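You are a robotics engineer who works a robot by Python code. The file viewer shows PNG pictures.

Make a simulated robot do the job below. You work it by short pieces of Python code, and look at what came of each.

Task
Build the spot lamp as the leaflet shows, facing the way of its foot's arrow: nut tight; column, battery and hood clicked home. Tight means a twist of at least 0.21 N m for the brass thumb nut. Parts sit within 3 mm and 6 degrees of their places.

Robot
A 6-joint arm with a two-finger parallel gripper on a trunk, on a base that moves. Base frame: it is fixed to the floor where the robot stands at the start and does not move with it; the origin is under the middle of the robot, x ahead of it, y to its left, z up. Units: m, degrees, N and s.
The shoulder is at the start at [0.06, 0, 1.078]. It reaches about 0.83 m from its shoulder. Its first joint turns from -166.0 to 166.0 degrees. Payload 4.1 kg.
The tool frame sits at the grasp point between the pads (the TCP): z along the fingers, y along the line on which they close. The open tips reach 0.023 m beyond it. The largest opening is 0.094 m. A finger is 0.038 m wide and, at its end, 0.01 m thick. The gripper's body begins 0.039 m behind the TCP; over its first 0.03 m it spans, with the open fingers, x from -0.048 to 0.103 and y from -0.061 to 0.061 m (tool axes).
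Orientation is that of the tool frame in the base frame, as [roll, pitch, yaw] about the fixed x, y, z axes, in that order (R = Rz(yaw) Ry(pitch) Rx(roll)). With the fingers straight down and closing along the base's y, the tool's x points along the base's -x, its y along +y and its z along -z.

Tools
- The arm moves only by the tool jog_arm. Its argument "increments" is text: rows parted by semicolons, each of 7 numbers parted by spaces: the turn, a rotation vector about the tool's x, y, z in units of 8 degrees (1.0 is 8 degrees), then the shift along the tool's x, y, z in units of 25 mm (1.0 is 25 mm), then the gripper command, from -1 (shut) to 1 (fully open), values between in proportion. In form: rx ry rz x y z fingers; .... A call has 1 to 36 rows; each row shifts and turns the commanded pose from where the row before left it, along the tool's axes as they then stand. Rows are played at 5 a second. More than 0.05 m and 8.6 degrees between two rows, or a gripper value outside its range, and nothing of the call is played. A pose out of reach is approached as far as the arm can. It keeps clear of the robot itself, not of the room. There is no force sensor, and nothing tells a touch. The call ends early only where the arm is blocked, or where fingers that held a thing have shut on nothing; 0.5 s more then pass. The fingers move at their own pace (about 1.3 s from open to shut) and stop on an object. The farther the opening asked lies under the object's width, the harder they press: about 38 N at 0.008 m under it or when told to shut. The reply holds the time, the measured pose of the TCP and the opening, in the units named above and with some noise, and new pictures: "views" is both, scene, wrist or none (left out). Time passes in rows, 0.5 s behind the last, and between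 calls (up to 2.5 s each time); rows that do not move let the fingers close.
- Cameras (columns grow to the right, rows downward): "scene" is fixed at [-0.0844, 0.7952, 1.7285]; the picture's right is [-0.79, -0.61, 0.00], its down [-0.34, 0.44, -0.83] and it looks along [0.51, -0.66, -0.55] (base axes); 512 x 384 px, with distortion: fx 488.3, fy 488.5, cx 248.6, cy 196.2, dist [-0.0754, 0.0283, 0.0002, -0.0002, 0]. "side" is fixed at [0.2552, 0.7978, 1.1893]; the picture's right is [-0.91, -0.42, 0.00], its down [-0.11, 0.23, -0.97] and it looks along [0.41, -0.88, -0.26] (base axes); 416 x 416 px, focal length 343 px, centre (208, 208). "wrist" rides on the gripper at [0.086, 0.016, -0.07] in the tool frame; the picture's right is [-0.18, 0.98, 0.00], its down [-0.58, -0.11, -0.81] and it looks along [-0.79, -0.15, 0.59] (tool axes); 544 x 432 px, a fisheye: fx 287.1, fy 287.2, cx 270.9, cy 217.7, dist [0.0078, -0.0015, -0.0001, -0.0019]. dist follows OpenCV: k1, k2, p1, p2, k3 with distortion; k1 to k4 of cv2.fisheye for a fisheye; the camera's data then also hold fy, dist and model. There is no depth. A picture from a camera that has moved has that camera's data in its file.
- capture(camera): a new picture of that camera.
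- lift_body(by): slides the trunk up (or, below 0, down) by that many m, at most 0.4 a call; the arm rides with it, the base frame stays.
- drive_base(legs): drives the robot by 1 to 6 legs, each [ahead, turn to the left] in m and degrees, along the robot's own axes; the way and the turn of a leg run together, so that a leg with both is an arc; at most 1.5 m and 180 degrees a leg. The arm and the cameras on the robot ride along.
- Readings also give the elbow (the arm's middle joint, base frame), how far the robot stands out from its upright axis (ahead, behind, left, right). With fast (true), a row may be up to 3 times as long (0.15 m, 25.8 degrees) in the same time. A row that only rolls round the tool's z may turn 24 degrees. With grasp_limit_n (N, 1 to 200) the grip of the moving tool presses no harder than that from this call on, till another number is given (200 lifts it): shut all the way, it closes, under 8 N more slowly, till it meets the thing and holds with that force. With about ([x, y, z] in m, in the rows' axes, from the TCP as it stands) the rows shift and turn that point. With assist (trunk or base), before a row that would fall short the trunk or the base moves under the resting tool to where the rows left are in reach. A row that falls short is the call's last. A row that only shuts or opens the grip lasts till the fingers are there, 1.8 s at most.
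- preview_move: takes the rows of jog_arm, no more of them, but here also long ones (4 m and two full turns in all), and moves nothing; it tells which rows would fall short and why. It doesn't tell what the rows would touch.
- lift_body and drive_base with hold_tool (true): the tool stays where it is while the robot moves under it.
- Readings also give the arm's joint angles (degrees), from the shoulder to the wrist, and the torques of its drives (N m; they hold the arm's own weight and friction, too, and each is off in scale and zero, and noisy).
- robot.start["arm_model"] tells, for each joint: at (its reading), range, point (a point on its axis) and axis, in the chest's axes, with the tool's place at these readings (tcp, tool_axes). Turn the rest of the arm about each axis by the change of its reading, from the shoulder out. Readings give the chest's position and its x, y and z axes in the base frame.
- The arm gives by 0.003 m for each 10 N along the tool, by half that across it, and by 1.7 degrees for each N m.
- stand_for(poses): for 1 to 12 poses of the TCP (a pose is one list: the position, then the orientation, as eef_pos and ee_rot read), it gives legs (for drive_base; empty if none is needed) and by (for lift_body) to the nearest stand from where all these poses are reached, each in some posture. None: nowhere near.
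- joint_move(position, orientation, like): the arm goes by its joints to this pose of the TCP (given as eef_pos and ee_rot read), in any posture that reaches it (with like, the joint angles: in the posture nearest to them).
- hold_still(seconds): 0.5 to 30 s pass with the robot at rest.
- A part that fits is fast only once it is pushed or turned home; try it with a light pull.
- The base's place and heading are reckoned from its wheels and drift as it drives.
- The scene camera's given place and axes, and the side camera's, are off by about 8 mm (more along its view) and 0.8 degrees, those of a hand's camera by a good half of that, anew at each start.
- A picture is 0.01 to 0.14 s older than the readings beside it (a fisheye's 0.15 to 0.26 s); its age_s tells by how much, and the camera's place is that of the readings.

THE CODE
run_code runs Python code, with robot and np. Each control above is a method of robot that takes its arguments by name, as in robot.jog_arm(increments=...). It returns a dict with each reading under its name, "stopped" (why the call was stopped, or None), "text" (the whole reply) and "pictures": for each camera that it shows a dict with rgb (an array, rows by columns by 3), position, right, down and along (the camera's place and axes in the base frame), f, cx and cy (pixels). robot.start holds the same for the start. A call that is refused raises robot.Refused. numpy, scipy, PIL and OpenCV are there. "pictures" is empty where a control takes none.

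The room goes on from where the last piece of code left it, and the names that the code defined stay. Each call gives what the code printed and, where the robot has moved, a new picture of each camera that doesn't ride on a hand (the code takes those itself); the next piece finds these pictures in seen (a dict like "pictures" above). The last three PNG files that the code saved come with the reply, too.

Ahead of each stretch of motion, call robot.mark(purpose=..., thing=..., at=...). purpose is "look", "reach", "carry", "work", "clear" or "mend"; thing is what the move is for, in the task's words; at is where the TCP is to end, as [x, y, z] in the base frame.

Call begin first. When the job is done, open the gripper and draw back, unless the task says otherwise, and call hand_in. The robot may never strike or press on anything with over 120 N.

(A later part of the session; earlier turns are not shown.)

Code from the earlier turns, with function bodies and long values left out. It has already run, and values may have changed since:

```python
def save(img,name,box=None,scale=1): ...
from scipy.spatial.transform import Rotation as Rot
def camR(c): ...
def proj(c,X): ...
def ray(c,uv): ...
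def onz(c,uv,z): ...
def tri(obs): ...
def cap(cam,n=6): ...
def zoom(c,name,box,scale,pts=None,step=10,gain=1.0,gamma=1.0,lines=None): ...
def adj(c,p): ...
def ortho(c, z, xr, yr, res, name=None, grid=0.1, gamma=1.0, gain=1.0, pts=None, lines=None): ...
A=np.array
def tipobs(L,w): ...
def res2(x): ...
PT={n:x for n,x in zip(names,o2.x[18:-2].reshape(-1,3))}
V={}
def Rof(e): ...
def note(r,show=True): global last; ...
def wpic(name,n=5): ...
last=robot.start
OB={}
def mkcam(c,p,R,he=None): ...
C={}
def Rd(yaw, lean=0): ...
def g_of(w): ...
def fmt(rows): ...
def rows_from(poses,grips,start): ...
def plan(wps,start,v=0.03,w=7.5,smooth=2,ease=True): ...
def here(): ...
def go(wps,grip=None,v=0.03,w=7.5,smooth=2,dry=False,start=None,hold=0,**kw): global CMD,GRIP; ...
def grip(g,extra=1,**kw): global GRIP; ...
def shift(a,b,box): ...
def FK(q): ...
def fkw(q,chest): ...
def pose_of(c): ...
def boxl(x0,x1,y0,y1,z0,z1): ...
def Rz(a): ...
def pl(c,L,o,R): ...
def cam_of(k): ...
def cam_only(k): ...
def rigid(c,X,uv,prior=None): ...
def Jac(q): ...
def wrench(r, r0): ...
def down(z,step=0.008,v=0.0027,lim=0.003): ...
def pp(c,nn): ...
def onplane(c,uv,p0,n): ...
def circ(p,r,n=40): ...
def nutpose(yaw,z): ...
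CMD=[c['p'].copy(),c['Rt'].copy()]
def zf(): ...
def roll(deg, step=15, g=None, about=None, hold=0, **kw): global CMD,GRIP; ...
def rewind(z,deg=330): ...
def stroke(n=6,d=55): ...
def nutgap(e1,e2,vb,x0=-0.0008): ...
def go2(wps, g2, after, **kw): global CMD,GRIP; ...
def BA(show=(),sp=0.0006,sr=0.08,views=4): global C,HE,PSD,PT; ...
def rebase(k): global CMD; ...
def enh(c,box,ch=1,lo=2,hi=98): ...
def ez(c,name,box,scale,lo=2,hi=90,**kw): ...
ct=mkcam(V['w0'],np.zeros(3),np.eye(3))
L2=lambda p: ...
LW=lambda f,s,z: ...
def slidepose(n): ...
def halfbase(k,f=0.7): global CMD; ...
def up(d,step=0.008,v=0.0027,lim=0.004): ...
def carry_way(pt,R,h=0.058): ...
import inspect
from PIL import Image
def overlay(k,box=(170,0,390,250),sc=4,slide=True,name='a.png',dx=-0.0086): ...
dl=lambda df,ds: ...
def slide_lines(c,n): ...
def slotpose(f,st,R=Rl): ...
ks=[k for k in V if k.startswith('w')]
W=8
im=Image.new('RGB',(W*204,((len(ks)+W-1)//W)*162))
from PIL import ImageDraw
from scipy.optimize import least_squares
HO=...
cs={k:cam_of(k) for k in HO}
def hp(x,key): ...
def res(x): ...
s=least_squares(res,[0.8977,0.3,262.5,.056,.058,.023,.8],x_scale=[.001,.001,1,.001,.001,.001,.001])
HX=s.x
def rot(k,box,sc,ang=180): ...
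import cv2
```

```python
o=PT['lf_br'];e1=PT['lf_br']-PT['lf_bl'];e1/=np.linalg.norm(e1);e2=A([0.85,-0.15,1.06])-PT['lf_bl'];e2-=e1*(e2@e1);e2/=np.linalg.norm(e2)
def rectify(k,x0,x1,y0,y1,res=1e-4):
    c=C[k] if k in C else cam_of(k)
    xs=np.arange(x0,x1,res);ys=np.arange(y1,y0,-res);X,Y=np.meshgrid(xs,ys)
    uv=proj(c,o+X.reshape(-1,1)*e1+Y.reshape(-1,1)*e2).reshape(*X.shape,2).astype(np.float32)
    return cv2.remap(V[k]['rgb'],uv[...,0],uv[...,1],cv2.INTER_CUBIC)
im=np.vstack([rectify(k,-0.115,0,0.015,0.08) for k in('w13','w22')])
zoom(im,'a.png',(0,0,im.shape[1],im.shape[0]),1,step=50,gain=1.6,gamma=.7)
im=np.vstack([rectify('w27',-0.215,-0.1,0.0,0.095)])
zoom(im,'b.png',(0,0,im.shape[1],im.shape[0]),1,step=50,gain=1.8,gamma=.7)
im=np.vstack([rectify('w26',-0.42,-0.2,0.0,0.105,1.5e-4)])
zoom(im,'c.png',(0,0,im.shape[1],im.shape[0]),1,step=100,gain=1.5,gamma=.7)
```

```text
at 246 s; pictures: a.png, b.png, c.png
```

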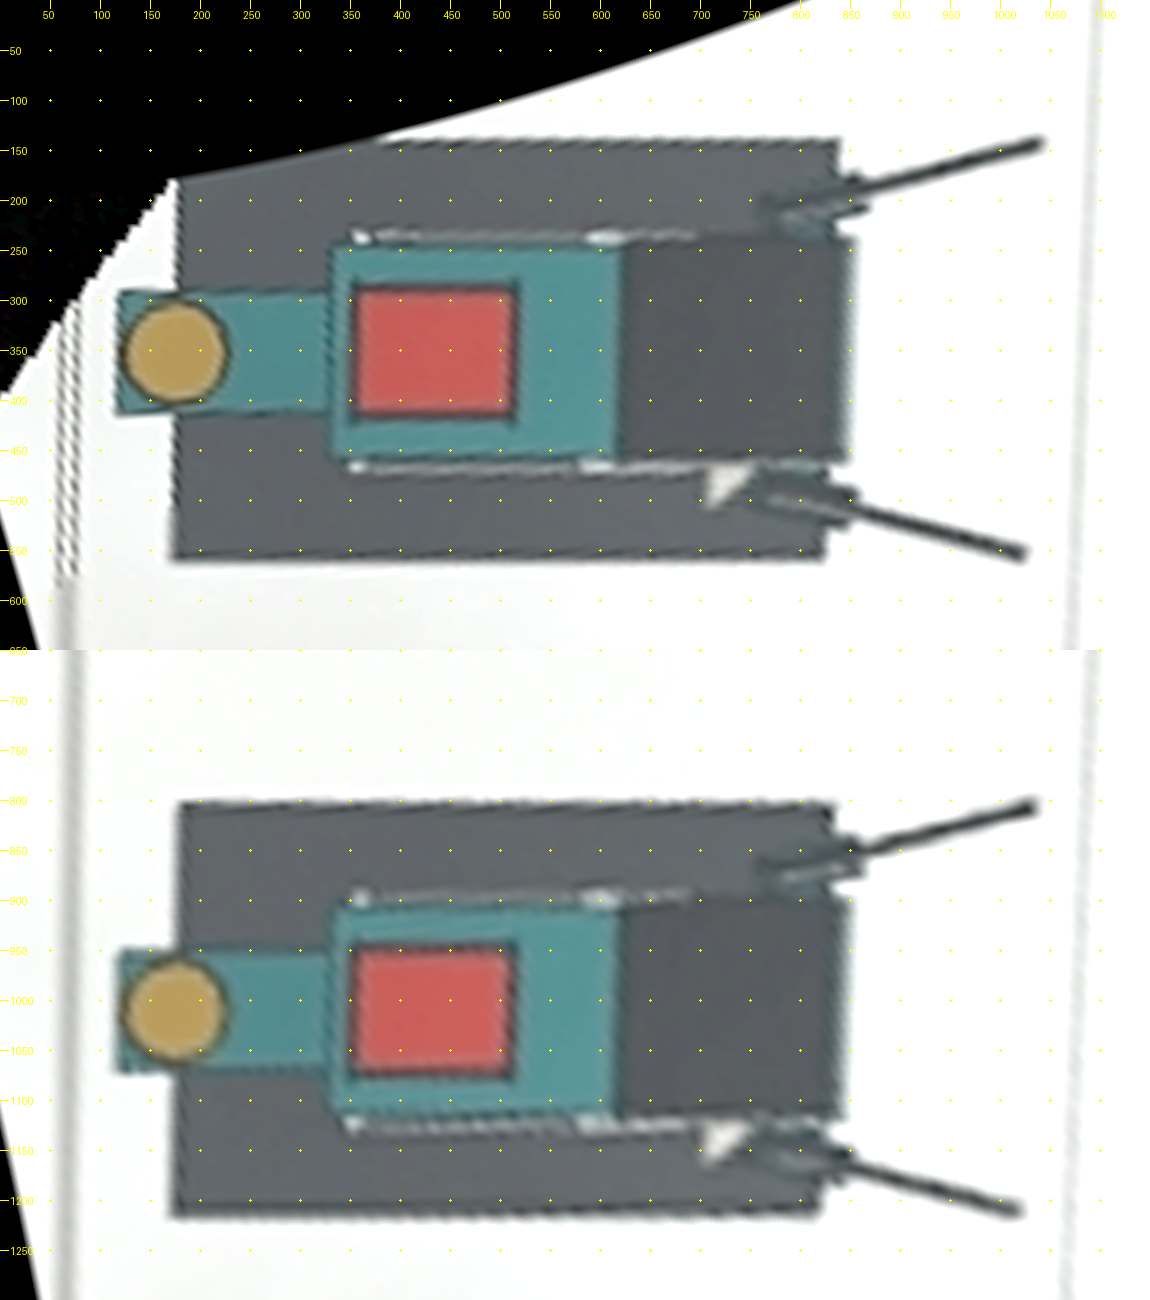

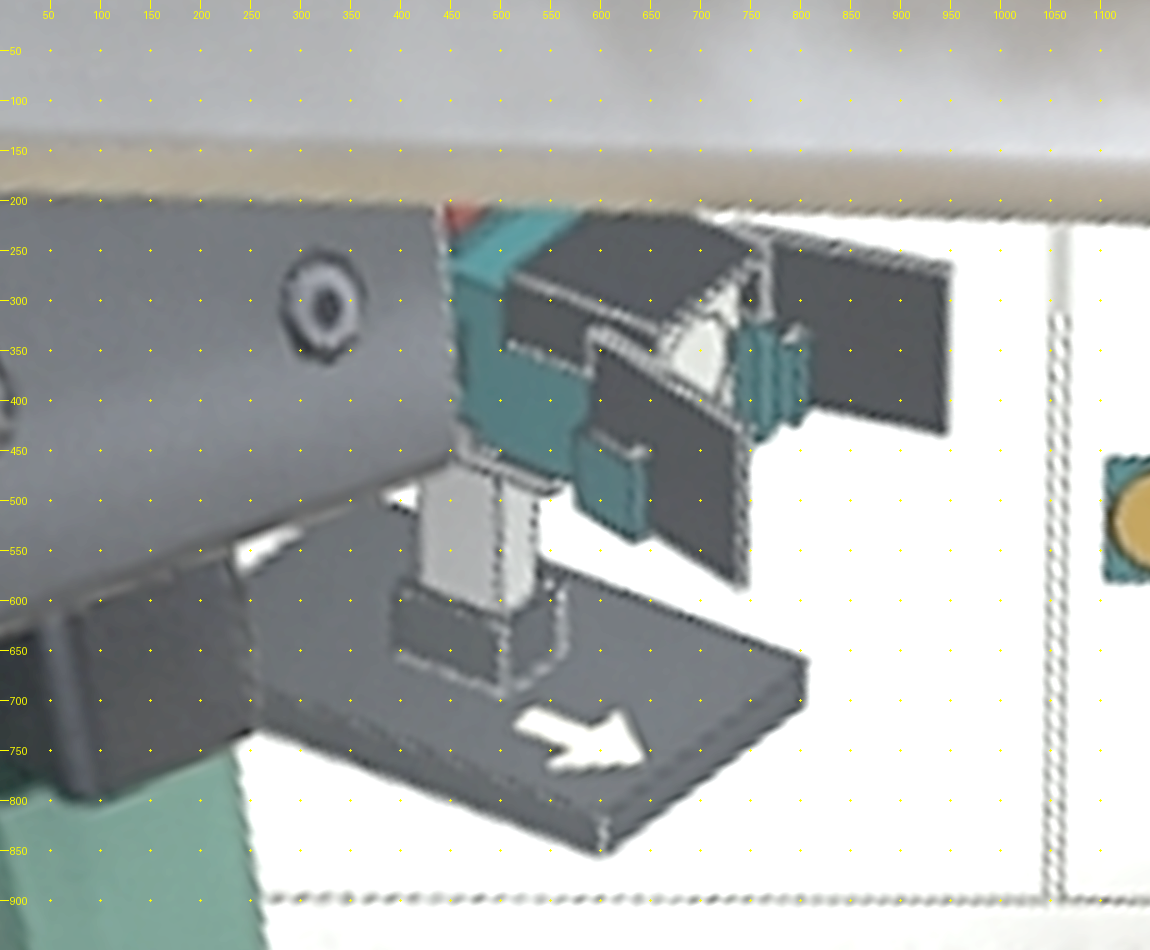

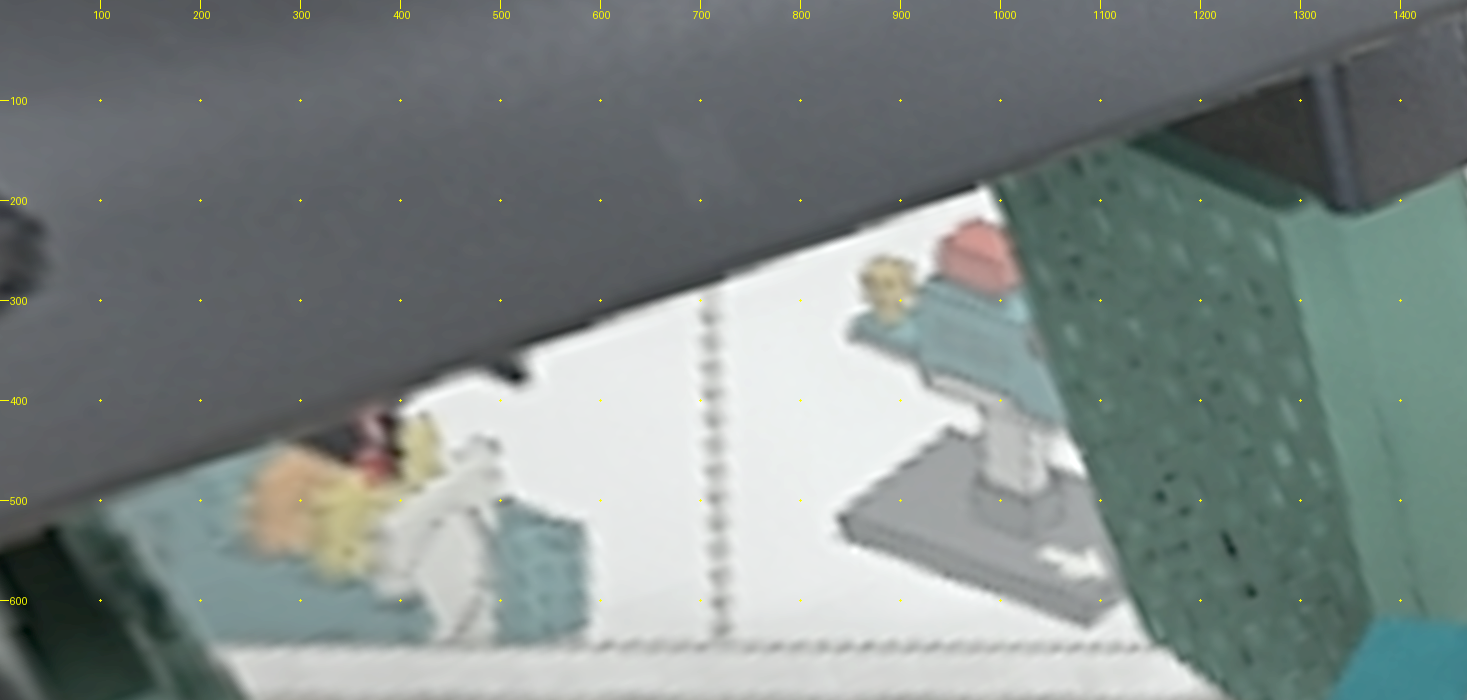

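```python
c55,c59=cam_of('w55'),cam_of('w59')
w=tri([(c55,A([332.5,227.7])),(c59,A([332.3,206.8]))]);print(w)
wc=w[0]
for uv in [(294.5,208),(300,192),(320,182),(310,224),(330,227)]:
    q=onz(c59,A(uv),wc[2]);q=np.ravel(q);print(uv,np.linalg.norm(q-wc))
Hc=A([HX[0],HX[1],0.8246]);Hy=HX[2]
print('waffle in hood frame',Rz(Hy).T@(wc-Hc))
for n in ('wd1','wd2','wd3'): print(n,Rz(Hy).T@(PT[n]-Hc))
for lean in (12,15,18):
    Rh=Rd(Hy,lean);ph=Hc+A([0,0,0.0085])
    p=CMD[0]
    way=[(A([p[0],p[1],1.01]),None,0.012),(A([p[0]+0.005,p[1]+0.005,1.055]),None),((0.60,-0.22,1.05),None),((0.70,0.0,1.02),Rd(258)),(ph+A([-0.03,-0.07,0.10]),Rh),(ph-Rh[:,2]*0.045,Rh,0.02),(ph,Rh)]
    wr=ph-Rh[:,2]*0.177;print(lean,np.linalg.norm(wr-A([0.335,-0.04,1.117])))
    go(way,v=0.035,dry=True)
```

```text
(array([0.8169, 0.283 , 0.8105]), [array([-0., -0.]), array([0., 0.])])
(294.5, 208) 0.03827384540839078
(300, 192) 0.041067714691175164
(320, 182) 0.04011575508647405
(310, 224) 0.03603202454712703
(330, 227) 0.03636975616052176
waffle in hood frame [ 0.0271 -0.0767 -0.0141]
wd1 [ 0.2584 -0.1558 -0.0166]
wd2 [ 0.0834 -0.0245 -0.0166]
wd3 [ 0.1669  0.0448 -0.0164]
12 0.6432942349822606
37 every row is in reach
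15 0.6384538466540107
36 every row is in reach
18 0.6338681310990364
36 every row is in reach
at 246 s; pictures: scene, side
```

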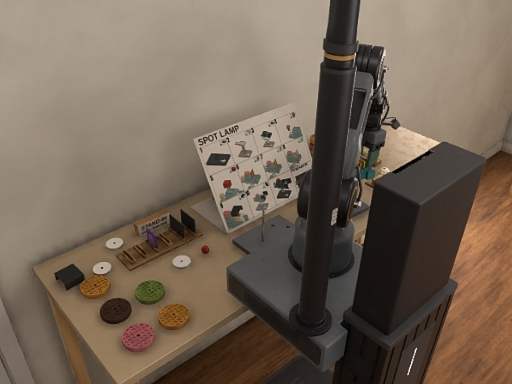

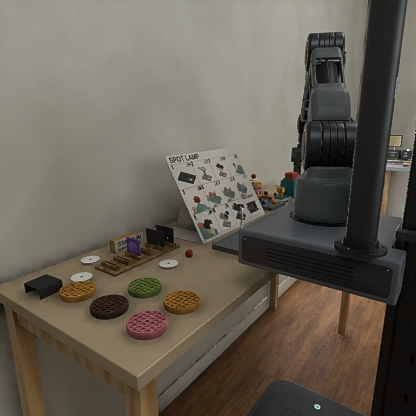

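```python
def ring(c,ctr,r,z): 
    t=np.linspace(0,2*np.pi,60);return proj(c,np.c_[ctr[0]+r*np.cos(t),ctr[1]+r*np.sin(t),np.full(60,z)])
zoom(C['w38'],'a.png',(440,10,544,150),7,step=10,gain=1.5,lines=[ring(C['w38'],wc,.0375,.8105),ring(C['w38'],wc,.0375,.8)])
zoom(c59,'b.png',(270,150,360,240),10,step=10,gain=1.3,lines=[ring(c59,wc,.0375,.8105),ring(c59,wc,.0375,.8)])
c60=cam_of('w60')
zoom(c60,'c.png',(270,190,360,280),10,step=10,gain=1.3,lines=[ring(c60,wc,.0375,.8105),ring(c60,wc,.0375,.8)])
```

```text
at 246 s; pictures: a.png, b.png, c.png
```

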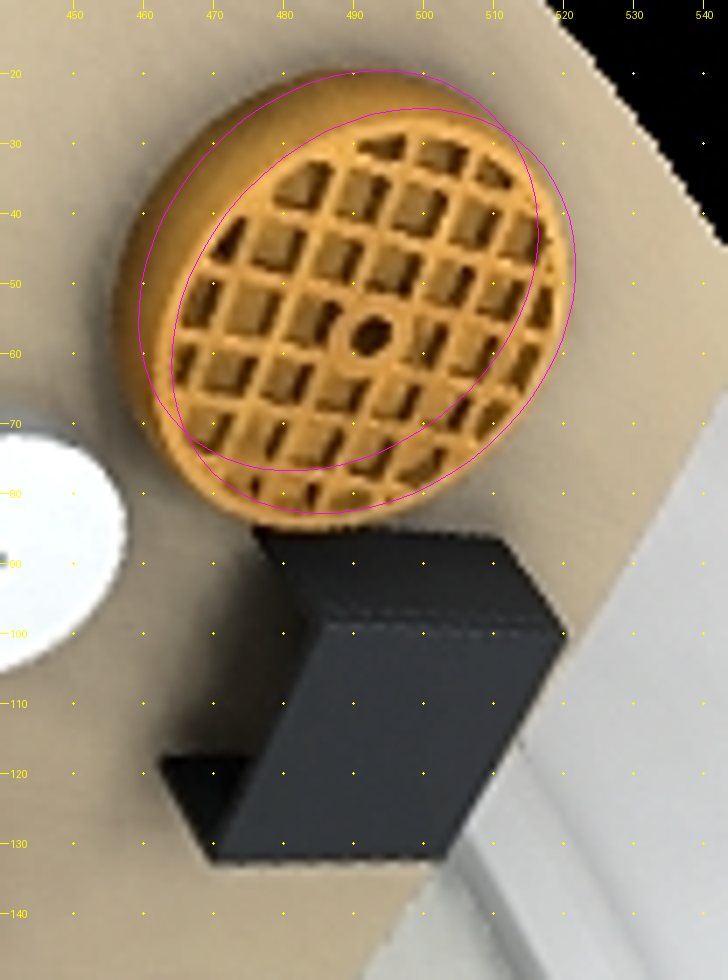

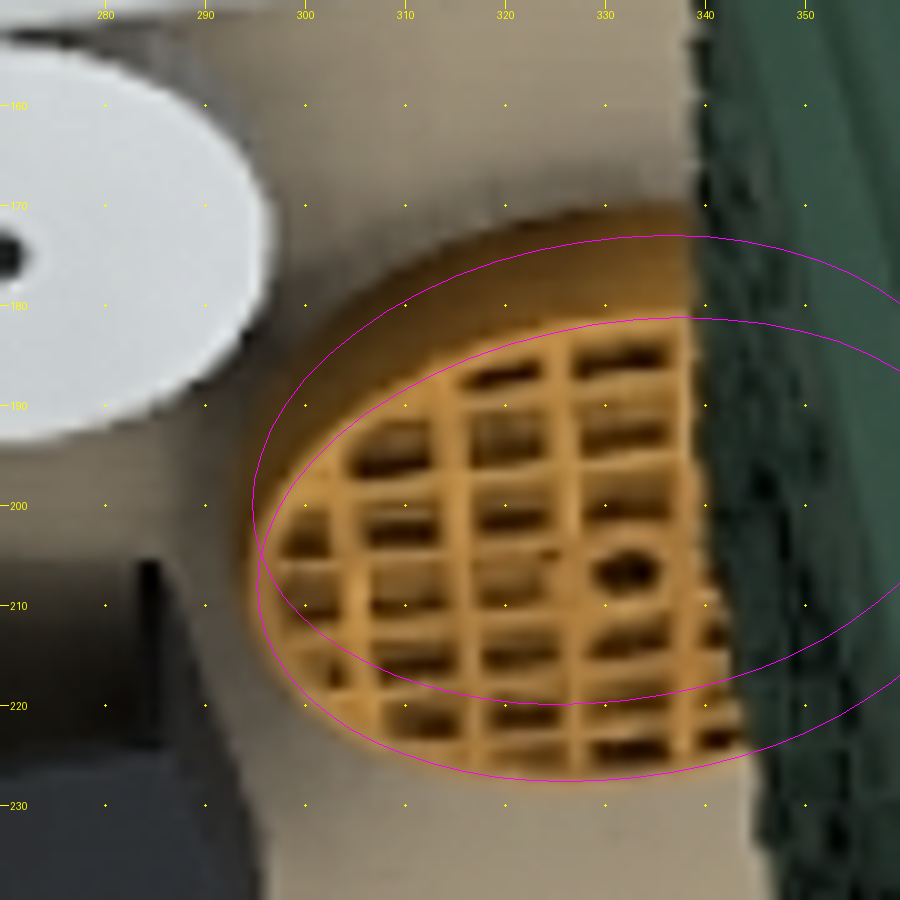

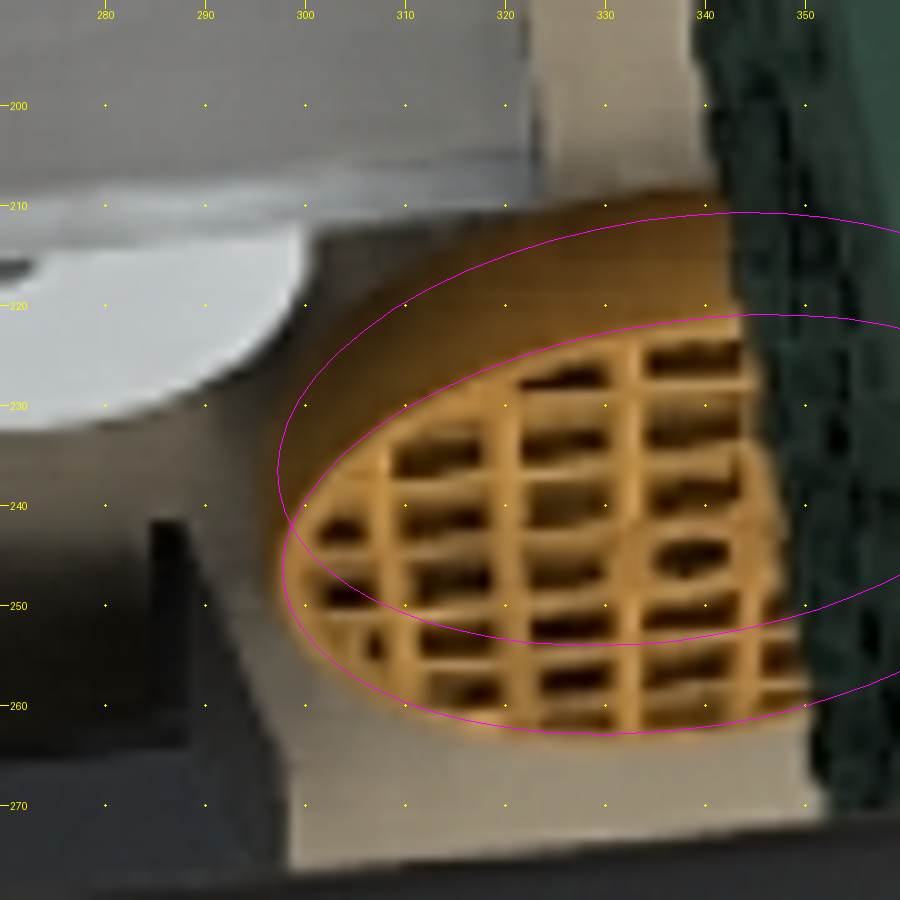

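```python
w=tri([(c55,A([332.5,227.7])),(c59,A([332.2,206.6])),(c60,A([338.5,245.2])),(C['w38'],A([492.4,57.5]))]);print(w);wc=w[0]
wh=Rz(Hy).T@(wc-Hc);print(wh)
zoom(C['w38'],'a.png',(440,10,544,150),6,step=10,gain=1.5,lines=[ring(C['w38'],wc,.038,wc[2]),ring(C['w38'],wc,.038,.8)]+pl(C['w38'],boxl(-.0275,.0275,-.0293,.0293,-.0245,0),Hc,Rz(Hy)))
zoom(c59,'b.png',(220,150,360,270),7,step=10,gain=1.3,lines=[ring(c59,wc,.038,wc[2]),ring(c59,wc,.038,.8)]+pl(c59,boxl(-.0275,.0275,-.0293,.0293,-.0245,0),Hc,Rz(Hy)))
for lean in (12,14):
  for da in (0,-4,-8):
    for dz in (10,12,14):
        l=np.radians(lean);zz=np.linspace(23,0,47);xx=np.linspace(-19,19,39);X,Z=np.meshgrid(xx,zz)
        a=da+X*np.cos(l)-Z*np.sin(l);z=dz-Z*np.cos(l)-X*np.sin(l)
        m=z<wh[2]*1e3+0.5
        am=a[m].max() if m.any() else None
        edge=None if am is None else wh[1]*1e3+np.sqrt(max(0,38**2-(wh[0]*1e3-am)**2))
        mm=z<0
        print(lean,da,dz,'corner depths',z[0,-1].round(1),z[0,0].round(1),'free gap',None if edge is None else round(-29.3-edge,1),'contact centre a',a[mm].mean().round(1),a[mm].min().round(1),a[mm].max().round(1))
```

```text
(array([0.8162, 0.2779, 0.8142]), [array([-0. ,  0.2]), array([ 0.2, -0. ]), array([-0.3, -0.1]), array([-0.1, -0.1])])
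[ 0.0323 -0.0767 -0.0104]
12 0 10 corner depths -16.4 -8.5 free gap 13.5 contact centre a -1.4 -23.4 17.2
12 0 12 corner depths -14.4 -6.5 free gap 13.7 contact centre a -1.2 -23.4 16.8
12 0 14 corner depths -12.4 -4.5 free gap 13.9 contact centre a -0.9 -23.4 16.4
12 -4 10 corner depths -16.4 -8.5 free gap 15.8 contact centre a -5.4 -27.4 13.2
12 -4 12 corner depths -14.4 -6.5 free gap 16.1 contact centre a -5.2 -27.4 12.8
12 -4 14 corner depths -12.4 -4.5 free gap 16.4 contact centre a -4.9 -27.4 12.4
12 -8 10 corner depths -16.4 -8.5 free gap 18.9 contact centre a -9.4 -31.4 9.2
12 -8 12 corner depths -14.4 -6.5 free gap 19.3 contact centre a -9.2 -31.4 8.8
12 -8 14 corner depths -12.4 -4.5 free gap 19.6 contact centre a -8.9 -31.4 8.4
14 0 10 corner depths -16.9 -7.7 free gap 13.8 contact centre a -1.6 -24.0 17.0
14 0 12 corner depths -14.9 -5.7 free gap 14.0 contact centre a -1.4 -24.0 16.5
14 0 14 corner depths -12.9 -3.7 free gap 14.3 contact centre a -1.0 -24.0 16.0
14 -4 10 corner depths -16.9 -7.7 free gap 16.2 contact centre a -5.6 -28.0 13.0
14 -4 12 corner depths -14.9 -5.7 free gap 16.6 contact centre a -5.4 -28.0 12.5
14 -4 14 corner depths -12.9 -3.7 free gap 16.9 contact centre a -5.0 -28.0 12.0
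14 -8 10 corner depths -16.9 -7.7 free gap 19.4 contact centre a -9.6 -32.0 9.0
14 -8 12 corner depths -14.9 -5.7 free gap 19.9 contact centre a -9.4 -32.0 8.5
14 -8 14 corner depths -12.9 -3.7 free gap 20.3 contact centre a -9.0 -32.0 8.0
at 246 s; pictures: a.png, b.png
```

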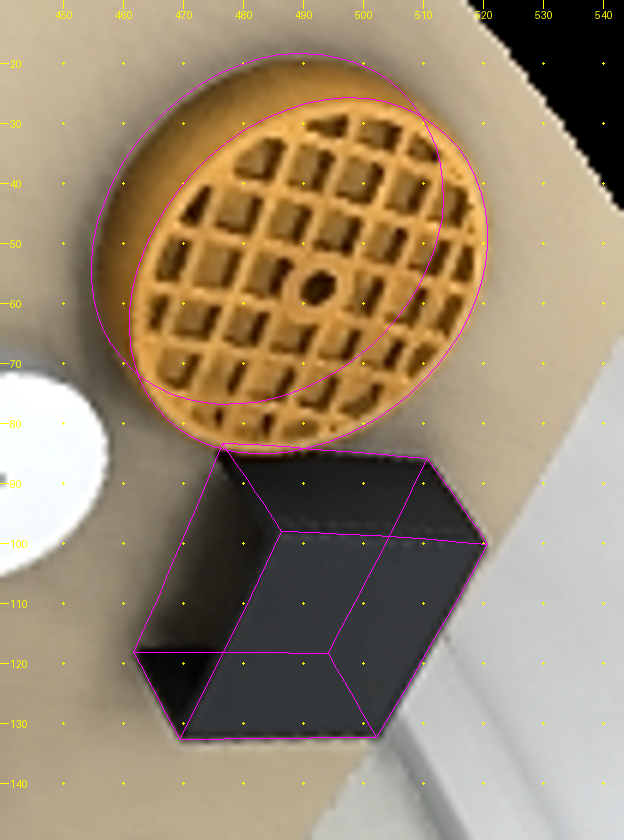

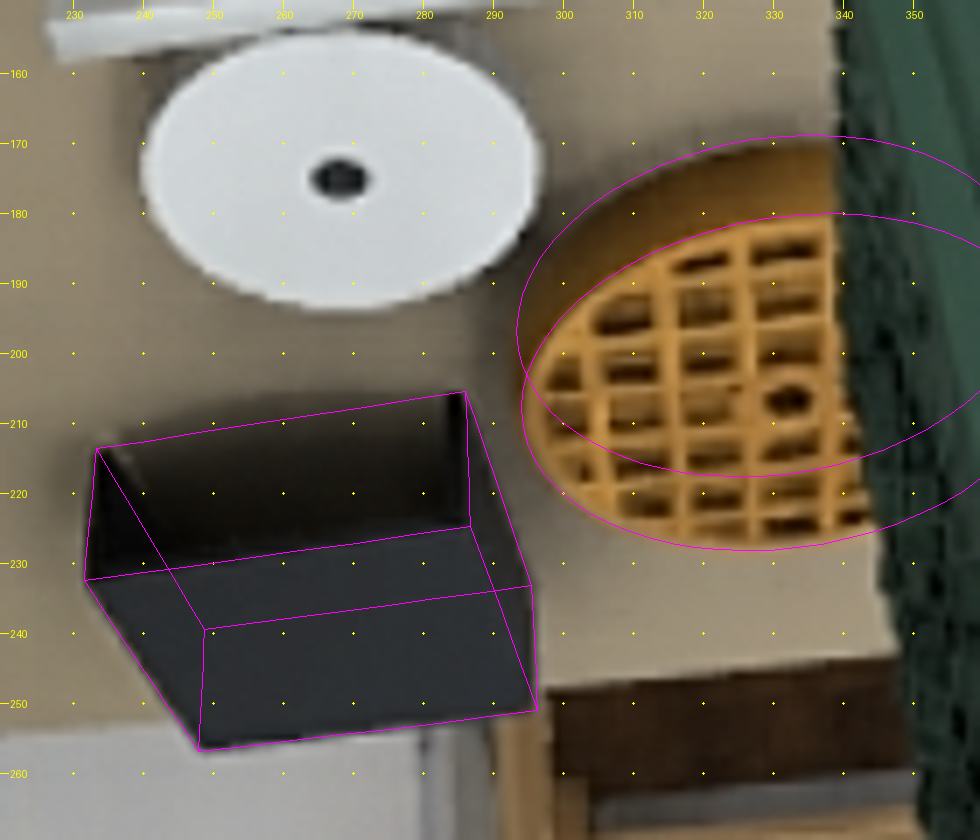

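```python
am=robot.start['arm_model'];print(am)
lean=14;Rh=Rd(Hy,lean);ph=Hc+Rz(Hy)@A([-0.004,0,0.010]);print(ph)
wr=ph-Rh[:,2]*0.177;print(np.linalg.norm(wr-A([0.335,-0.04,1.117])))
ph1=ph-Rh[:,2]*0.032;print(np.linalg.norm(ph1-Rh[:,2]*0.177-A([0.335,-0.04,1.117])))
```

```text
{'at': [54.35, 0.7, 0.0, 106.91, 0.0, 72.4, -54.35], 'range': [[-164.0, 164.0], [-84.0, 118.0], [0.0, 0.0], [2.0, 147.0], [-164.0, 164.0], [-115.0, 115.0], [-172.0, 172.0]], 'point': [[0.06, 0.0, -0.1608], [0.06, 0.0, 0.0001], [0.0607, -0.0009, 0.0937], [0.0834, -0.0325, 0.3118], [0.1496, -0.1249, 0.3137], [0.2769, -0.3023, 0.2444], [0.2769, -0.3023, 0.1744]], 'axis': [[0.0, 0.0, -1.0], [0.8126, 0.5829, 0.0], [0.0, 0.0, 0.0], [0.8126, 0.5829, 0.0], [0.5556, -0.7745, -0.3024], [0.8126, 0.5829, -0.0001], [-0.0001, 0.0, -1.0]], 'slides': [False, False, False, False, False, False, False], 'tcp': [0.2769, -0.3023, 0.0674], 'tool_axes': [[-1.0, 0.0, 0.0001], [0.0, 1.0, 0.0], [-0.0001, 0.0, -1.0]]}
[0.8971 0.3035 0.8346]
0.6420979333459473
0.6329750859213176
at 246 s; pictures: none, as the robot has not moved
```

```python
p=CMD[0].copy()
robot.mark(purpose='clear',thing='white slide',at=[p[0],p[1],1.02])
grip(g_of(0.0655),1)
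assert last['finger_gap']>0.06
wpic('w64')
lean=15;Rh=Rd(Hy,lean);ph=Hc+Rz(Hy)@A([-0.004,0,0.010])
robot.mark(purpose='reach',thing='hood',at=ph.tolist())
way=[(A([p[0],p[1],1.01]),None,0.012),(A([p[0]+0.005,p[1]+0.005,1.055]),None),((0.60,-0.22,1.05),None),((0.70,0.0,1.02),Rd(258)),(ph+A([-0.03,-0.07,0.10]),Rh),(ph-Rh[:,2]*0.028,Rh,0.018)]
go(way,v=0.038,hold=2)
c=wpic('w65');c=cam_of('w65')
def hoodover(c,name='a.png',box=(150,60,440,290),sc=3.8):
    zoom(c,name,box,sc,step=20,gain=1.3,gamma=.8,lines=[ring(c,wc,.038,wc[2])]+pl(c,boxl(-.0275,.0275,-.0293,.0293,-.0245,0),Hc,Rz(Hy)))
hoodover(c);print(Rz(Hy).T@(c['p']-Hc)*1e3)
c=cam_of('w64');zoom(c,'b.png',(180,140,360,280),6,step=10)
```

```text
t 246.7 pos [0.4553, -0.5149, 0.9817] rot [-180.0, -0.2, -107.5] gap 0.0648 stop None 
  q [64.1, 35.6, 0.0, 95.3, -0.2, 49.0, -148.2] tau [0.44, -25.86, -0.62, -5.91, -0.04, -0.14, 0.02] chest [0.276, -0.0274, 1.1169]
t 254.0 pos [0.8969, 0.2991, 0.8609] rot [179.9, 14.8, -97.8] gap 0.0648 stop None 
  q [-39.5, 76.5, 0.0, 41.0, 14.9, 54.6, -62.3] tau [0.53, -34.48, -0.6, -6.53, 0.27, -0.34, -0.01] chest [0.276, -0.0272, 1.1169]
  err mm [ 0.8  2.8 -0.7] deg [-0.19  0.12  0.01]
[ 1.0965 -0.7042 35.6063]
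at 254 s; pictures: scene, side, a.png, b.png
```

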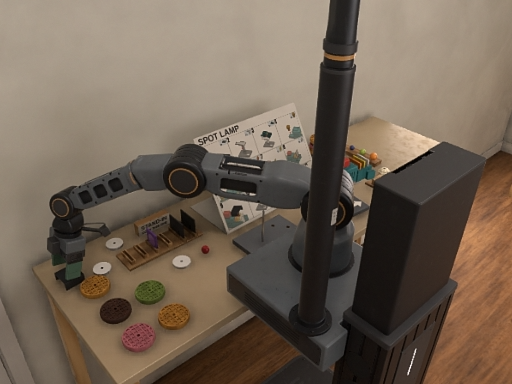

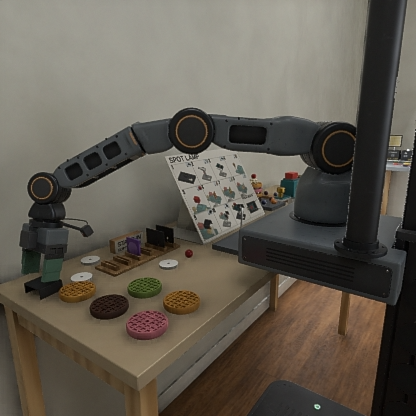

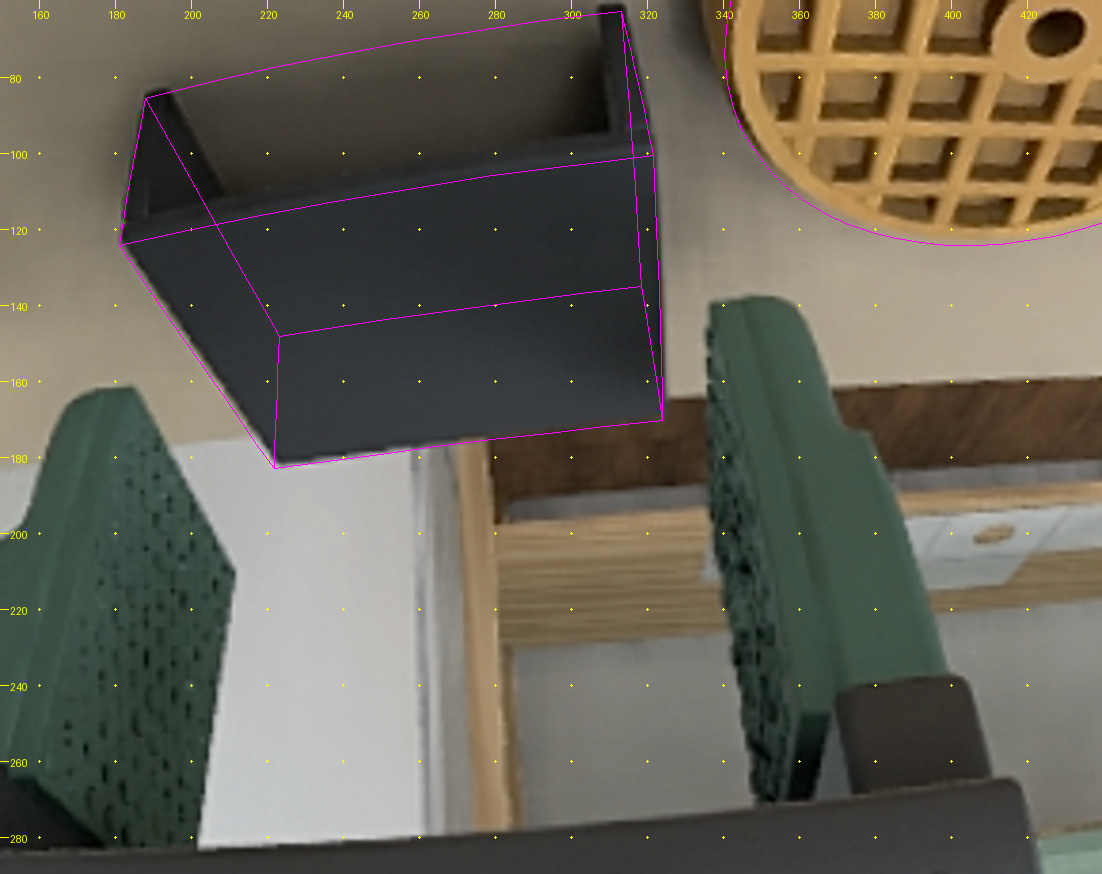

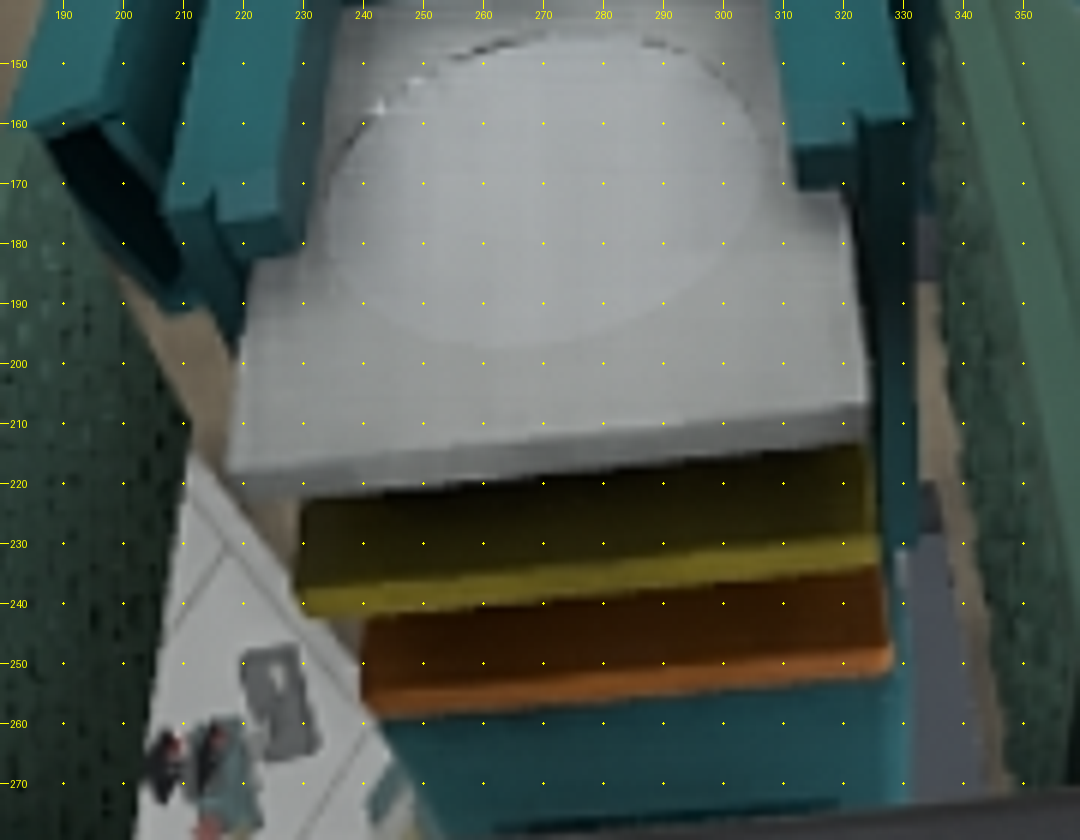

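```python
r0=last
pg=ph+Rz(Hy)@A([0.002,0.0003,0.0008])
go([(pg,Rh)],v=0.005,hold=1);print(wrench(last,r0))
c=wpic('w66');c=cam_of('w66');hoodover(c,'a.png');print(Rz(Hy).T@(c['p']-Hc)*1e3)
```

```text
t 256.0 pos [0.8971, 0.3039, 0.833] rot [179.9, 14.8, -97.8] gap 0.0648 stop None 
  q [-39.8, 81.6, 0.0, 35.8, 14.8, 54.6, -61.9] tau [0.05, -34.09, -0.61, -6.87, 0.17, -0.26, 0.04] chest [0.2762, -0.0271, 1.1169]
  err mm [ 0.   2.5 -2.4] deg [-0.19  0.12  0.01]
[ 7.48  4.95 -2.05 -0.93  1.3   0.26]
[-3.2248 -0.3866  8.5876]
at 256 s; pictures: scene, side, a.png
```

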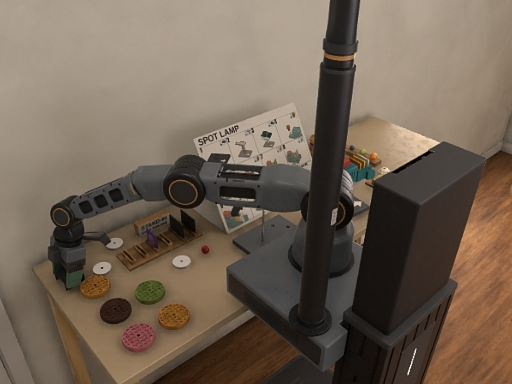

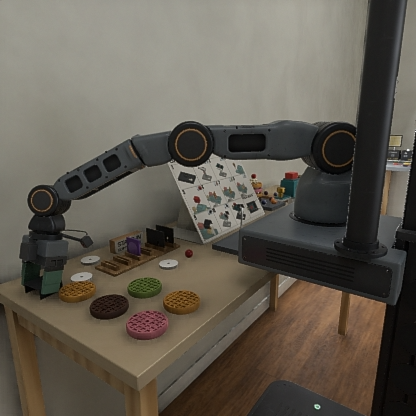

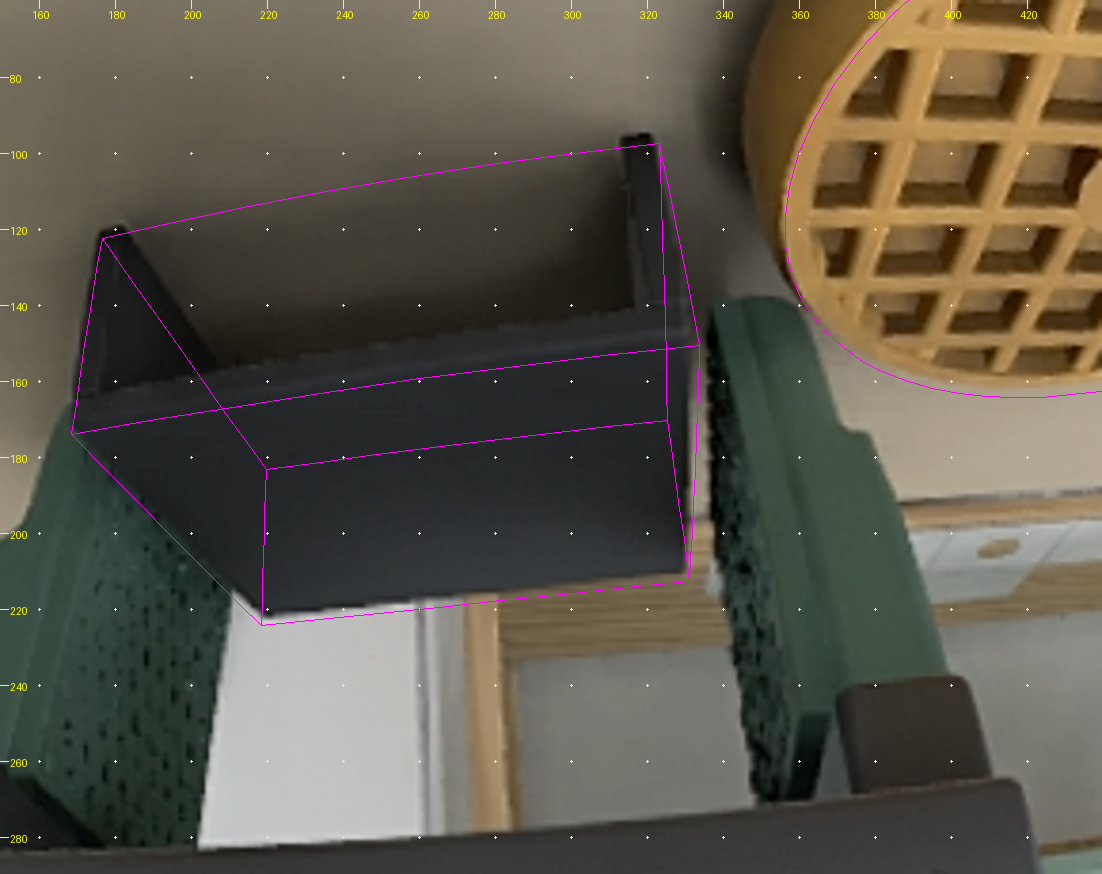

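```python
grip(-1,1,grasp_limit_n=200)
c=wpic('w67',12);c=cam_of('w67')
zoom(c,'a.png',(155,85,345,235),7,step=10,gain=1.8,gamma=.75)
# slide tops in the lamp frame
c=cam_of('w64')
for n,uv in dict(white=[(217.5,217.8),(324.5,206.5)],yel=[(228.2,237.3),(325.8,228.8)],orange=[(239.3,255),(328.2,247.2)]).items():
    q=[L2(np.ravel(onz(c,A(u),0.9735))) for u in uv];print(n,q,(q[0]+q[1])/2)
for uv in [(206.5,174),(331.5,159),(215,171.5),(322.5,159.5)]: print(L2(np.ravel(onz(c,A(uv),0.954))))
```

```text
t 257.3 pos [0.8963, 0.3036, 0.8342] rot [179.9, 14.8, -97.8] gap 0.0585 stop None 
  q [-39.9, 81.3, 0.0, 36.2, 14.8, 54.5, -61.9] tau [0.26, -34.57, -0.59, -6.78, 0.2, -0.26, 0.01] chest [0.2761, -0.0272, 1.1169]
white [array([ 99.5,  24.1, 973.5]), array([ 99.4, -25.1, 973.5])] [ 99.45  -0.5  973.5 ]
yel [array([ 82.3,  24.2, 973.5]), array([ 81.5, -25.2, 973.5])] [ 81.9  -0.5 973.5]
orange [array([ 63.2,  23.6, 973.5]), array([ 63. , -26.2, 973.5])] [ 63.1  -1.3 973.5]
[109.8  28.9 954. ]
[109. -31. 954.]
[110.6  24.2 954. ]
[109.3 -26.8 954. ]
at 257 s; pictures: scene, side, a.png
```

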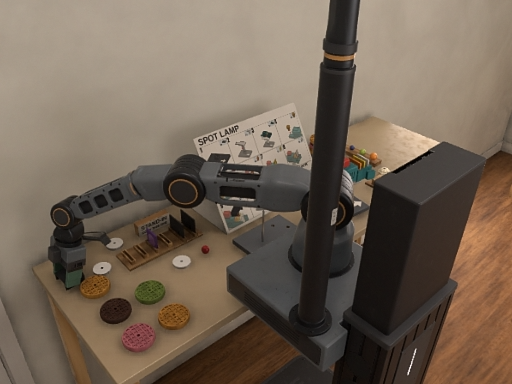

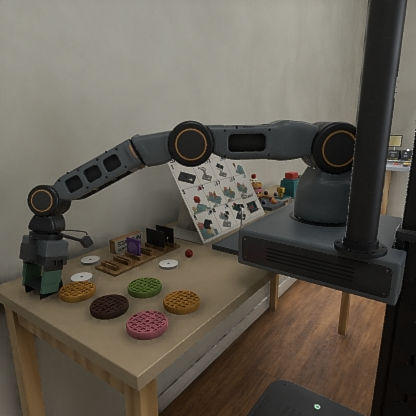

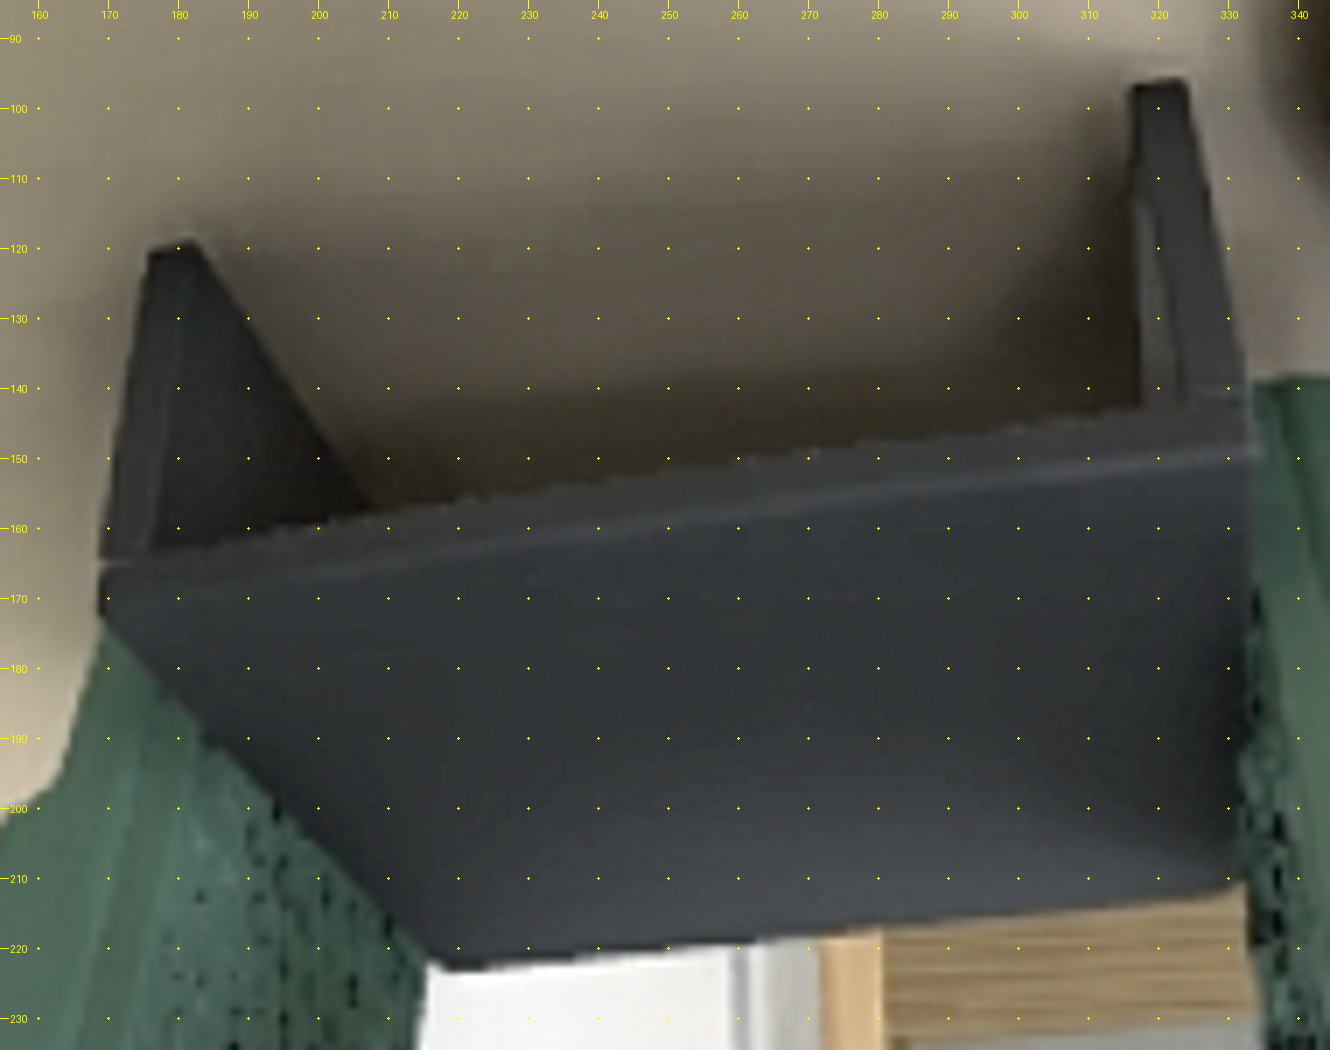

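```python
HT={(1,1,1):(168.3,172.2),(1,-1,1):(334.3,149.3),(-1,-1,1):(332.5,211),(-1,1,1):(218,223.5),(1,1,0):(175.7,120.3),(1,-1,0):(324,95.3)}
R0=Rd(0,15).T   # hood axes in the tool frame
def hq(x,key): return x[:3]+Rot.from_rotvec(np.radians(x[3:6])).as_matrix()@R0@A([key[0]*x[6]/2,key[1]*0.059/2,(key[2]-1)*x[7]])
def res(x): return np.r_[np.concatenate([proj(ct,hq(x,key))[0]-uv for key,uv in HT.items()])/0.4,x[3:6]/0.4]
s=least_squares(res,[0,0,0.009,0,0,0,.055,.0245],x_scale=[.001]*3+[1]*3+[.001]*2);print(s.x,(s.fun*.4).round(1))
ht=s.x[:3];Rht=Rot.from_rotvec(np.radians(s.x[3:6])).as_matrix()@R0;HL,HH=s.x[6:8]
c=cam_of('w67');print('hood top centre now',c['p']+c['Rt']@ht,np.degrees(Rot.from_matrix(Rz(Hy).T@c['Rt']@Rht).as_rotvec()))
Rp=Rz(252.4)@Rht.T
pt=LW(78.4,-0.4,954+HH*1e3)-Rp@ht;print(pt,L2(pt))
p=CMD[0]
wayH=[(p+A([0,-0.001,0.014]),None,0.004),(p+A([-0.01,-0.03,0.075]),None,0.02),((0.78,0.14,0.99),None),((0.68,-0.03,1.04),None),((0.59,-0.27,1.07),Rp),(pt+A([0.03,0.01,0.075]),Rp),(pt+A([0,0,0.05]),Rp,0.02),(pt+A([0,0,0.027]),Rp,0.008)]
go(wayH,v=0.035,dry=True)
```

```text
[ 0.006  -0.0001  0.0078 -0.2025 -0.1163 -0.062   0.0546  0.0248] [-0.5  0.5  0.3 -0.4 -0.5  0.3  0.1 -0.4  0.5  0.1 -0.1 -0.  -0.2 -0.1
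 -0.1]
hood top centre now [0.8953 0.2988 0.825 ] [-0.2514 -0.0612  0.1574]
[ 0.4636 -0.4862  0.9879] [ 74.6  -0.5 987.9]
39 every row is in reach
at 257 s; pictures: scene, side
```

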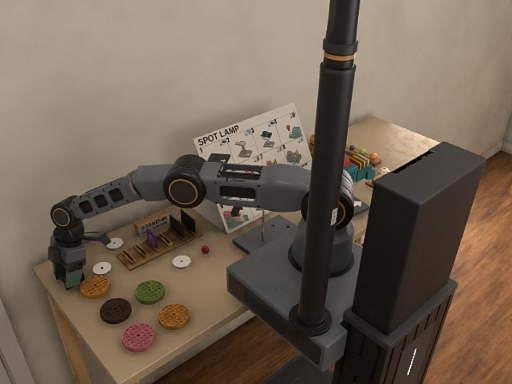

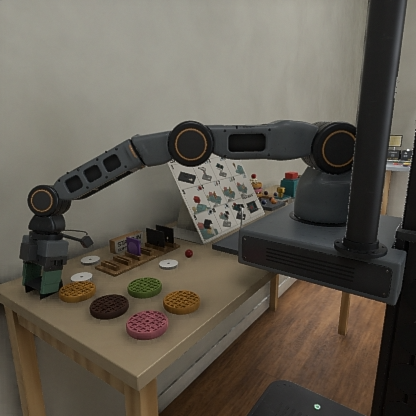

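```python
Rp=Rd(252.4,15);pt=LW(78.4,-0.7,954+HH*1e3)-Rp@ht
wayH=[(p+A([0,-0.001,0.014]),None,0.004),(p+A([-0.01,-0.03,0.075]),None,0.02),((0.78,0.14,0.99),None),((0.68,-0.03,1.04),None),((0.59,-0.27,1.07),Rp),(pt+A([0.03,0.01,0.075]),Rp),(pt+A([0,0,0.05]),Rp,0.02),(pt+A([0,0,0.026]),Rp,0.009)]
robot.mark(purpose='carry',thing='hood',at=pt.tolist())
go(wayH,v=0.042,hold=2)
c=wpic('w68');c=cam_of('w68')
def hoodlamp(k,name='a.png',box=(150,30,370,250),sc=4.6):
    c=cam_of(k);nm=[n for n in PT if n[:2] in('F_','G_')]
    zoom(c,name,box,sc,pts=proj(c,A([PT[n] for n in nm])),lines=pl(c,boxl(-HL/2,HL/2,-.0295,.0295,-HH,0),c['p']+c['Rt']@ht,c['Rt']@Rht),gain=1.3,step=10)
    print('hood bottom centre',L2(c['p']+c['Rt']@(ht+Rht@A([0,0,-HH]))),np.degrees(Rot.from_matrix(Rz(252.4).T@c['Rt']@Rht).as_rotvec()).round(2))
hoodlamp('w68')
```

```text
t 264.7 pos [0.4631, -0.4851, 1.0126] rot [-179.5, 14.7, -107.0] gap 0.0585 stop None 
  q [65.3, 34.8, 0.0, 91.4, 8.4, 66.6, -153.9] tau [-0.36, -24.37, -0.63, -6.24, 0.13, 0.17, 0.06] chest [0.2759, -0.0274, 1.1169]
t 265.0 pos [0.4634, -0.4851, 1.0126] rot [-179.5, 14.7, -107.0] gap 0.0585 stop None 
  q [65.2, 34.8, 0.0, 91.4, 8.4, 66.7, -153.9] tau [0.28, -25.09, -0.63, -6.15, 0.1, 0.15, 0.02] chest [0.2759, -0.0274, 1.1169]
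  err mm [ 0.1  1.  -1.3] deg [-0.43 -0.37  0.47]
hood bottom centre [ 78.   -1.5 978.2] [ 0.17 -0.15  0.53]
at 265 s; pictures: scene, side, a.png
```

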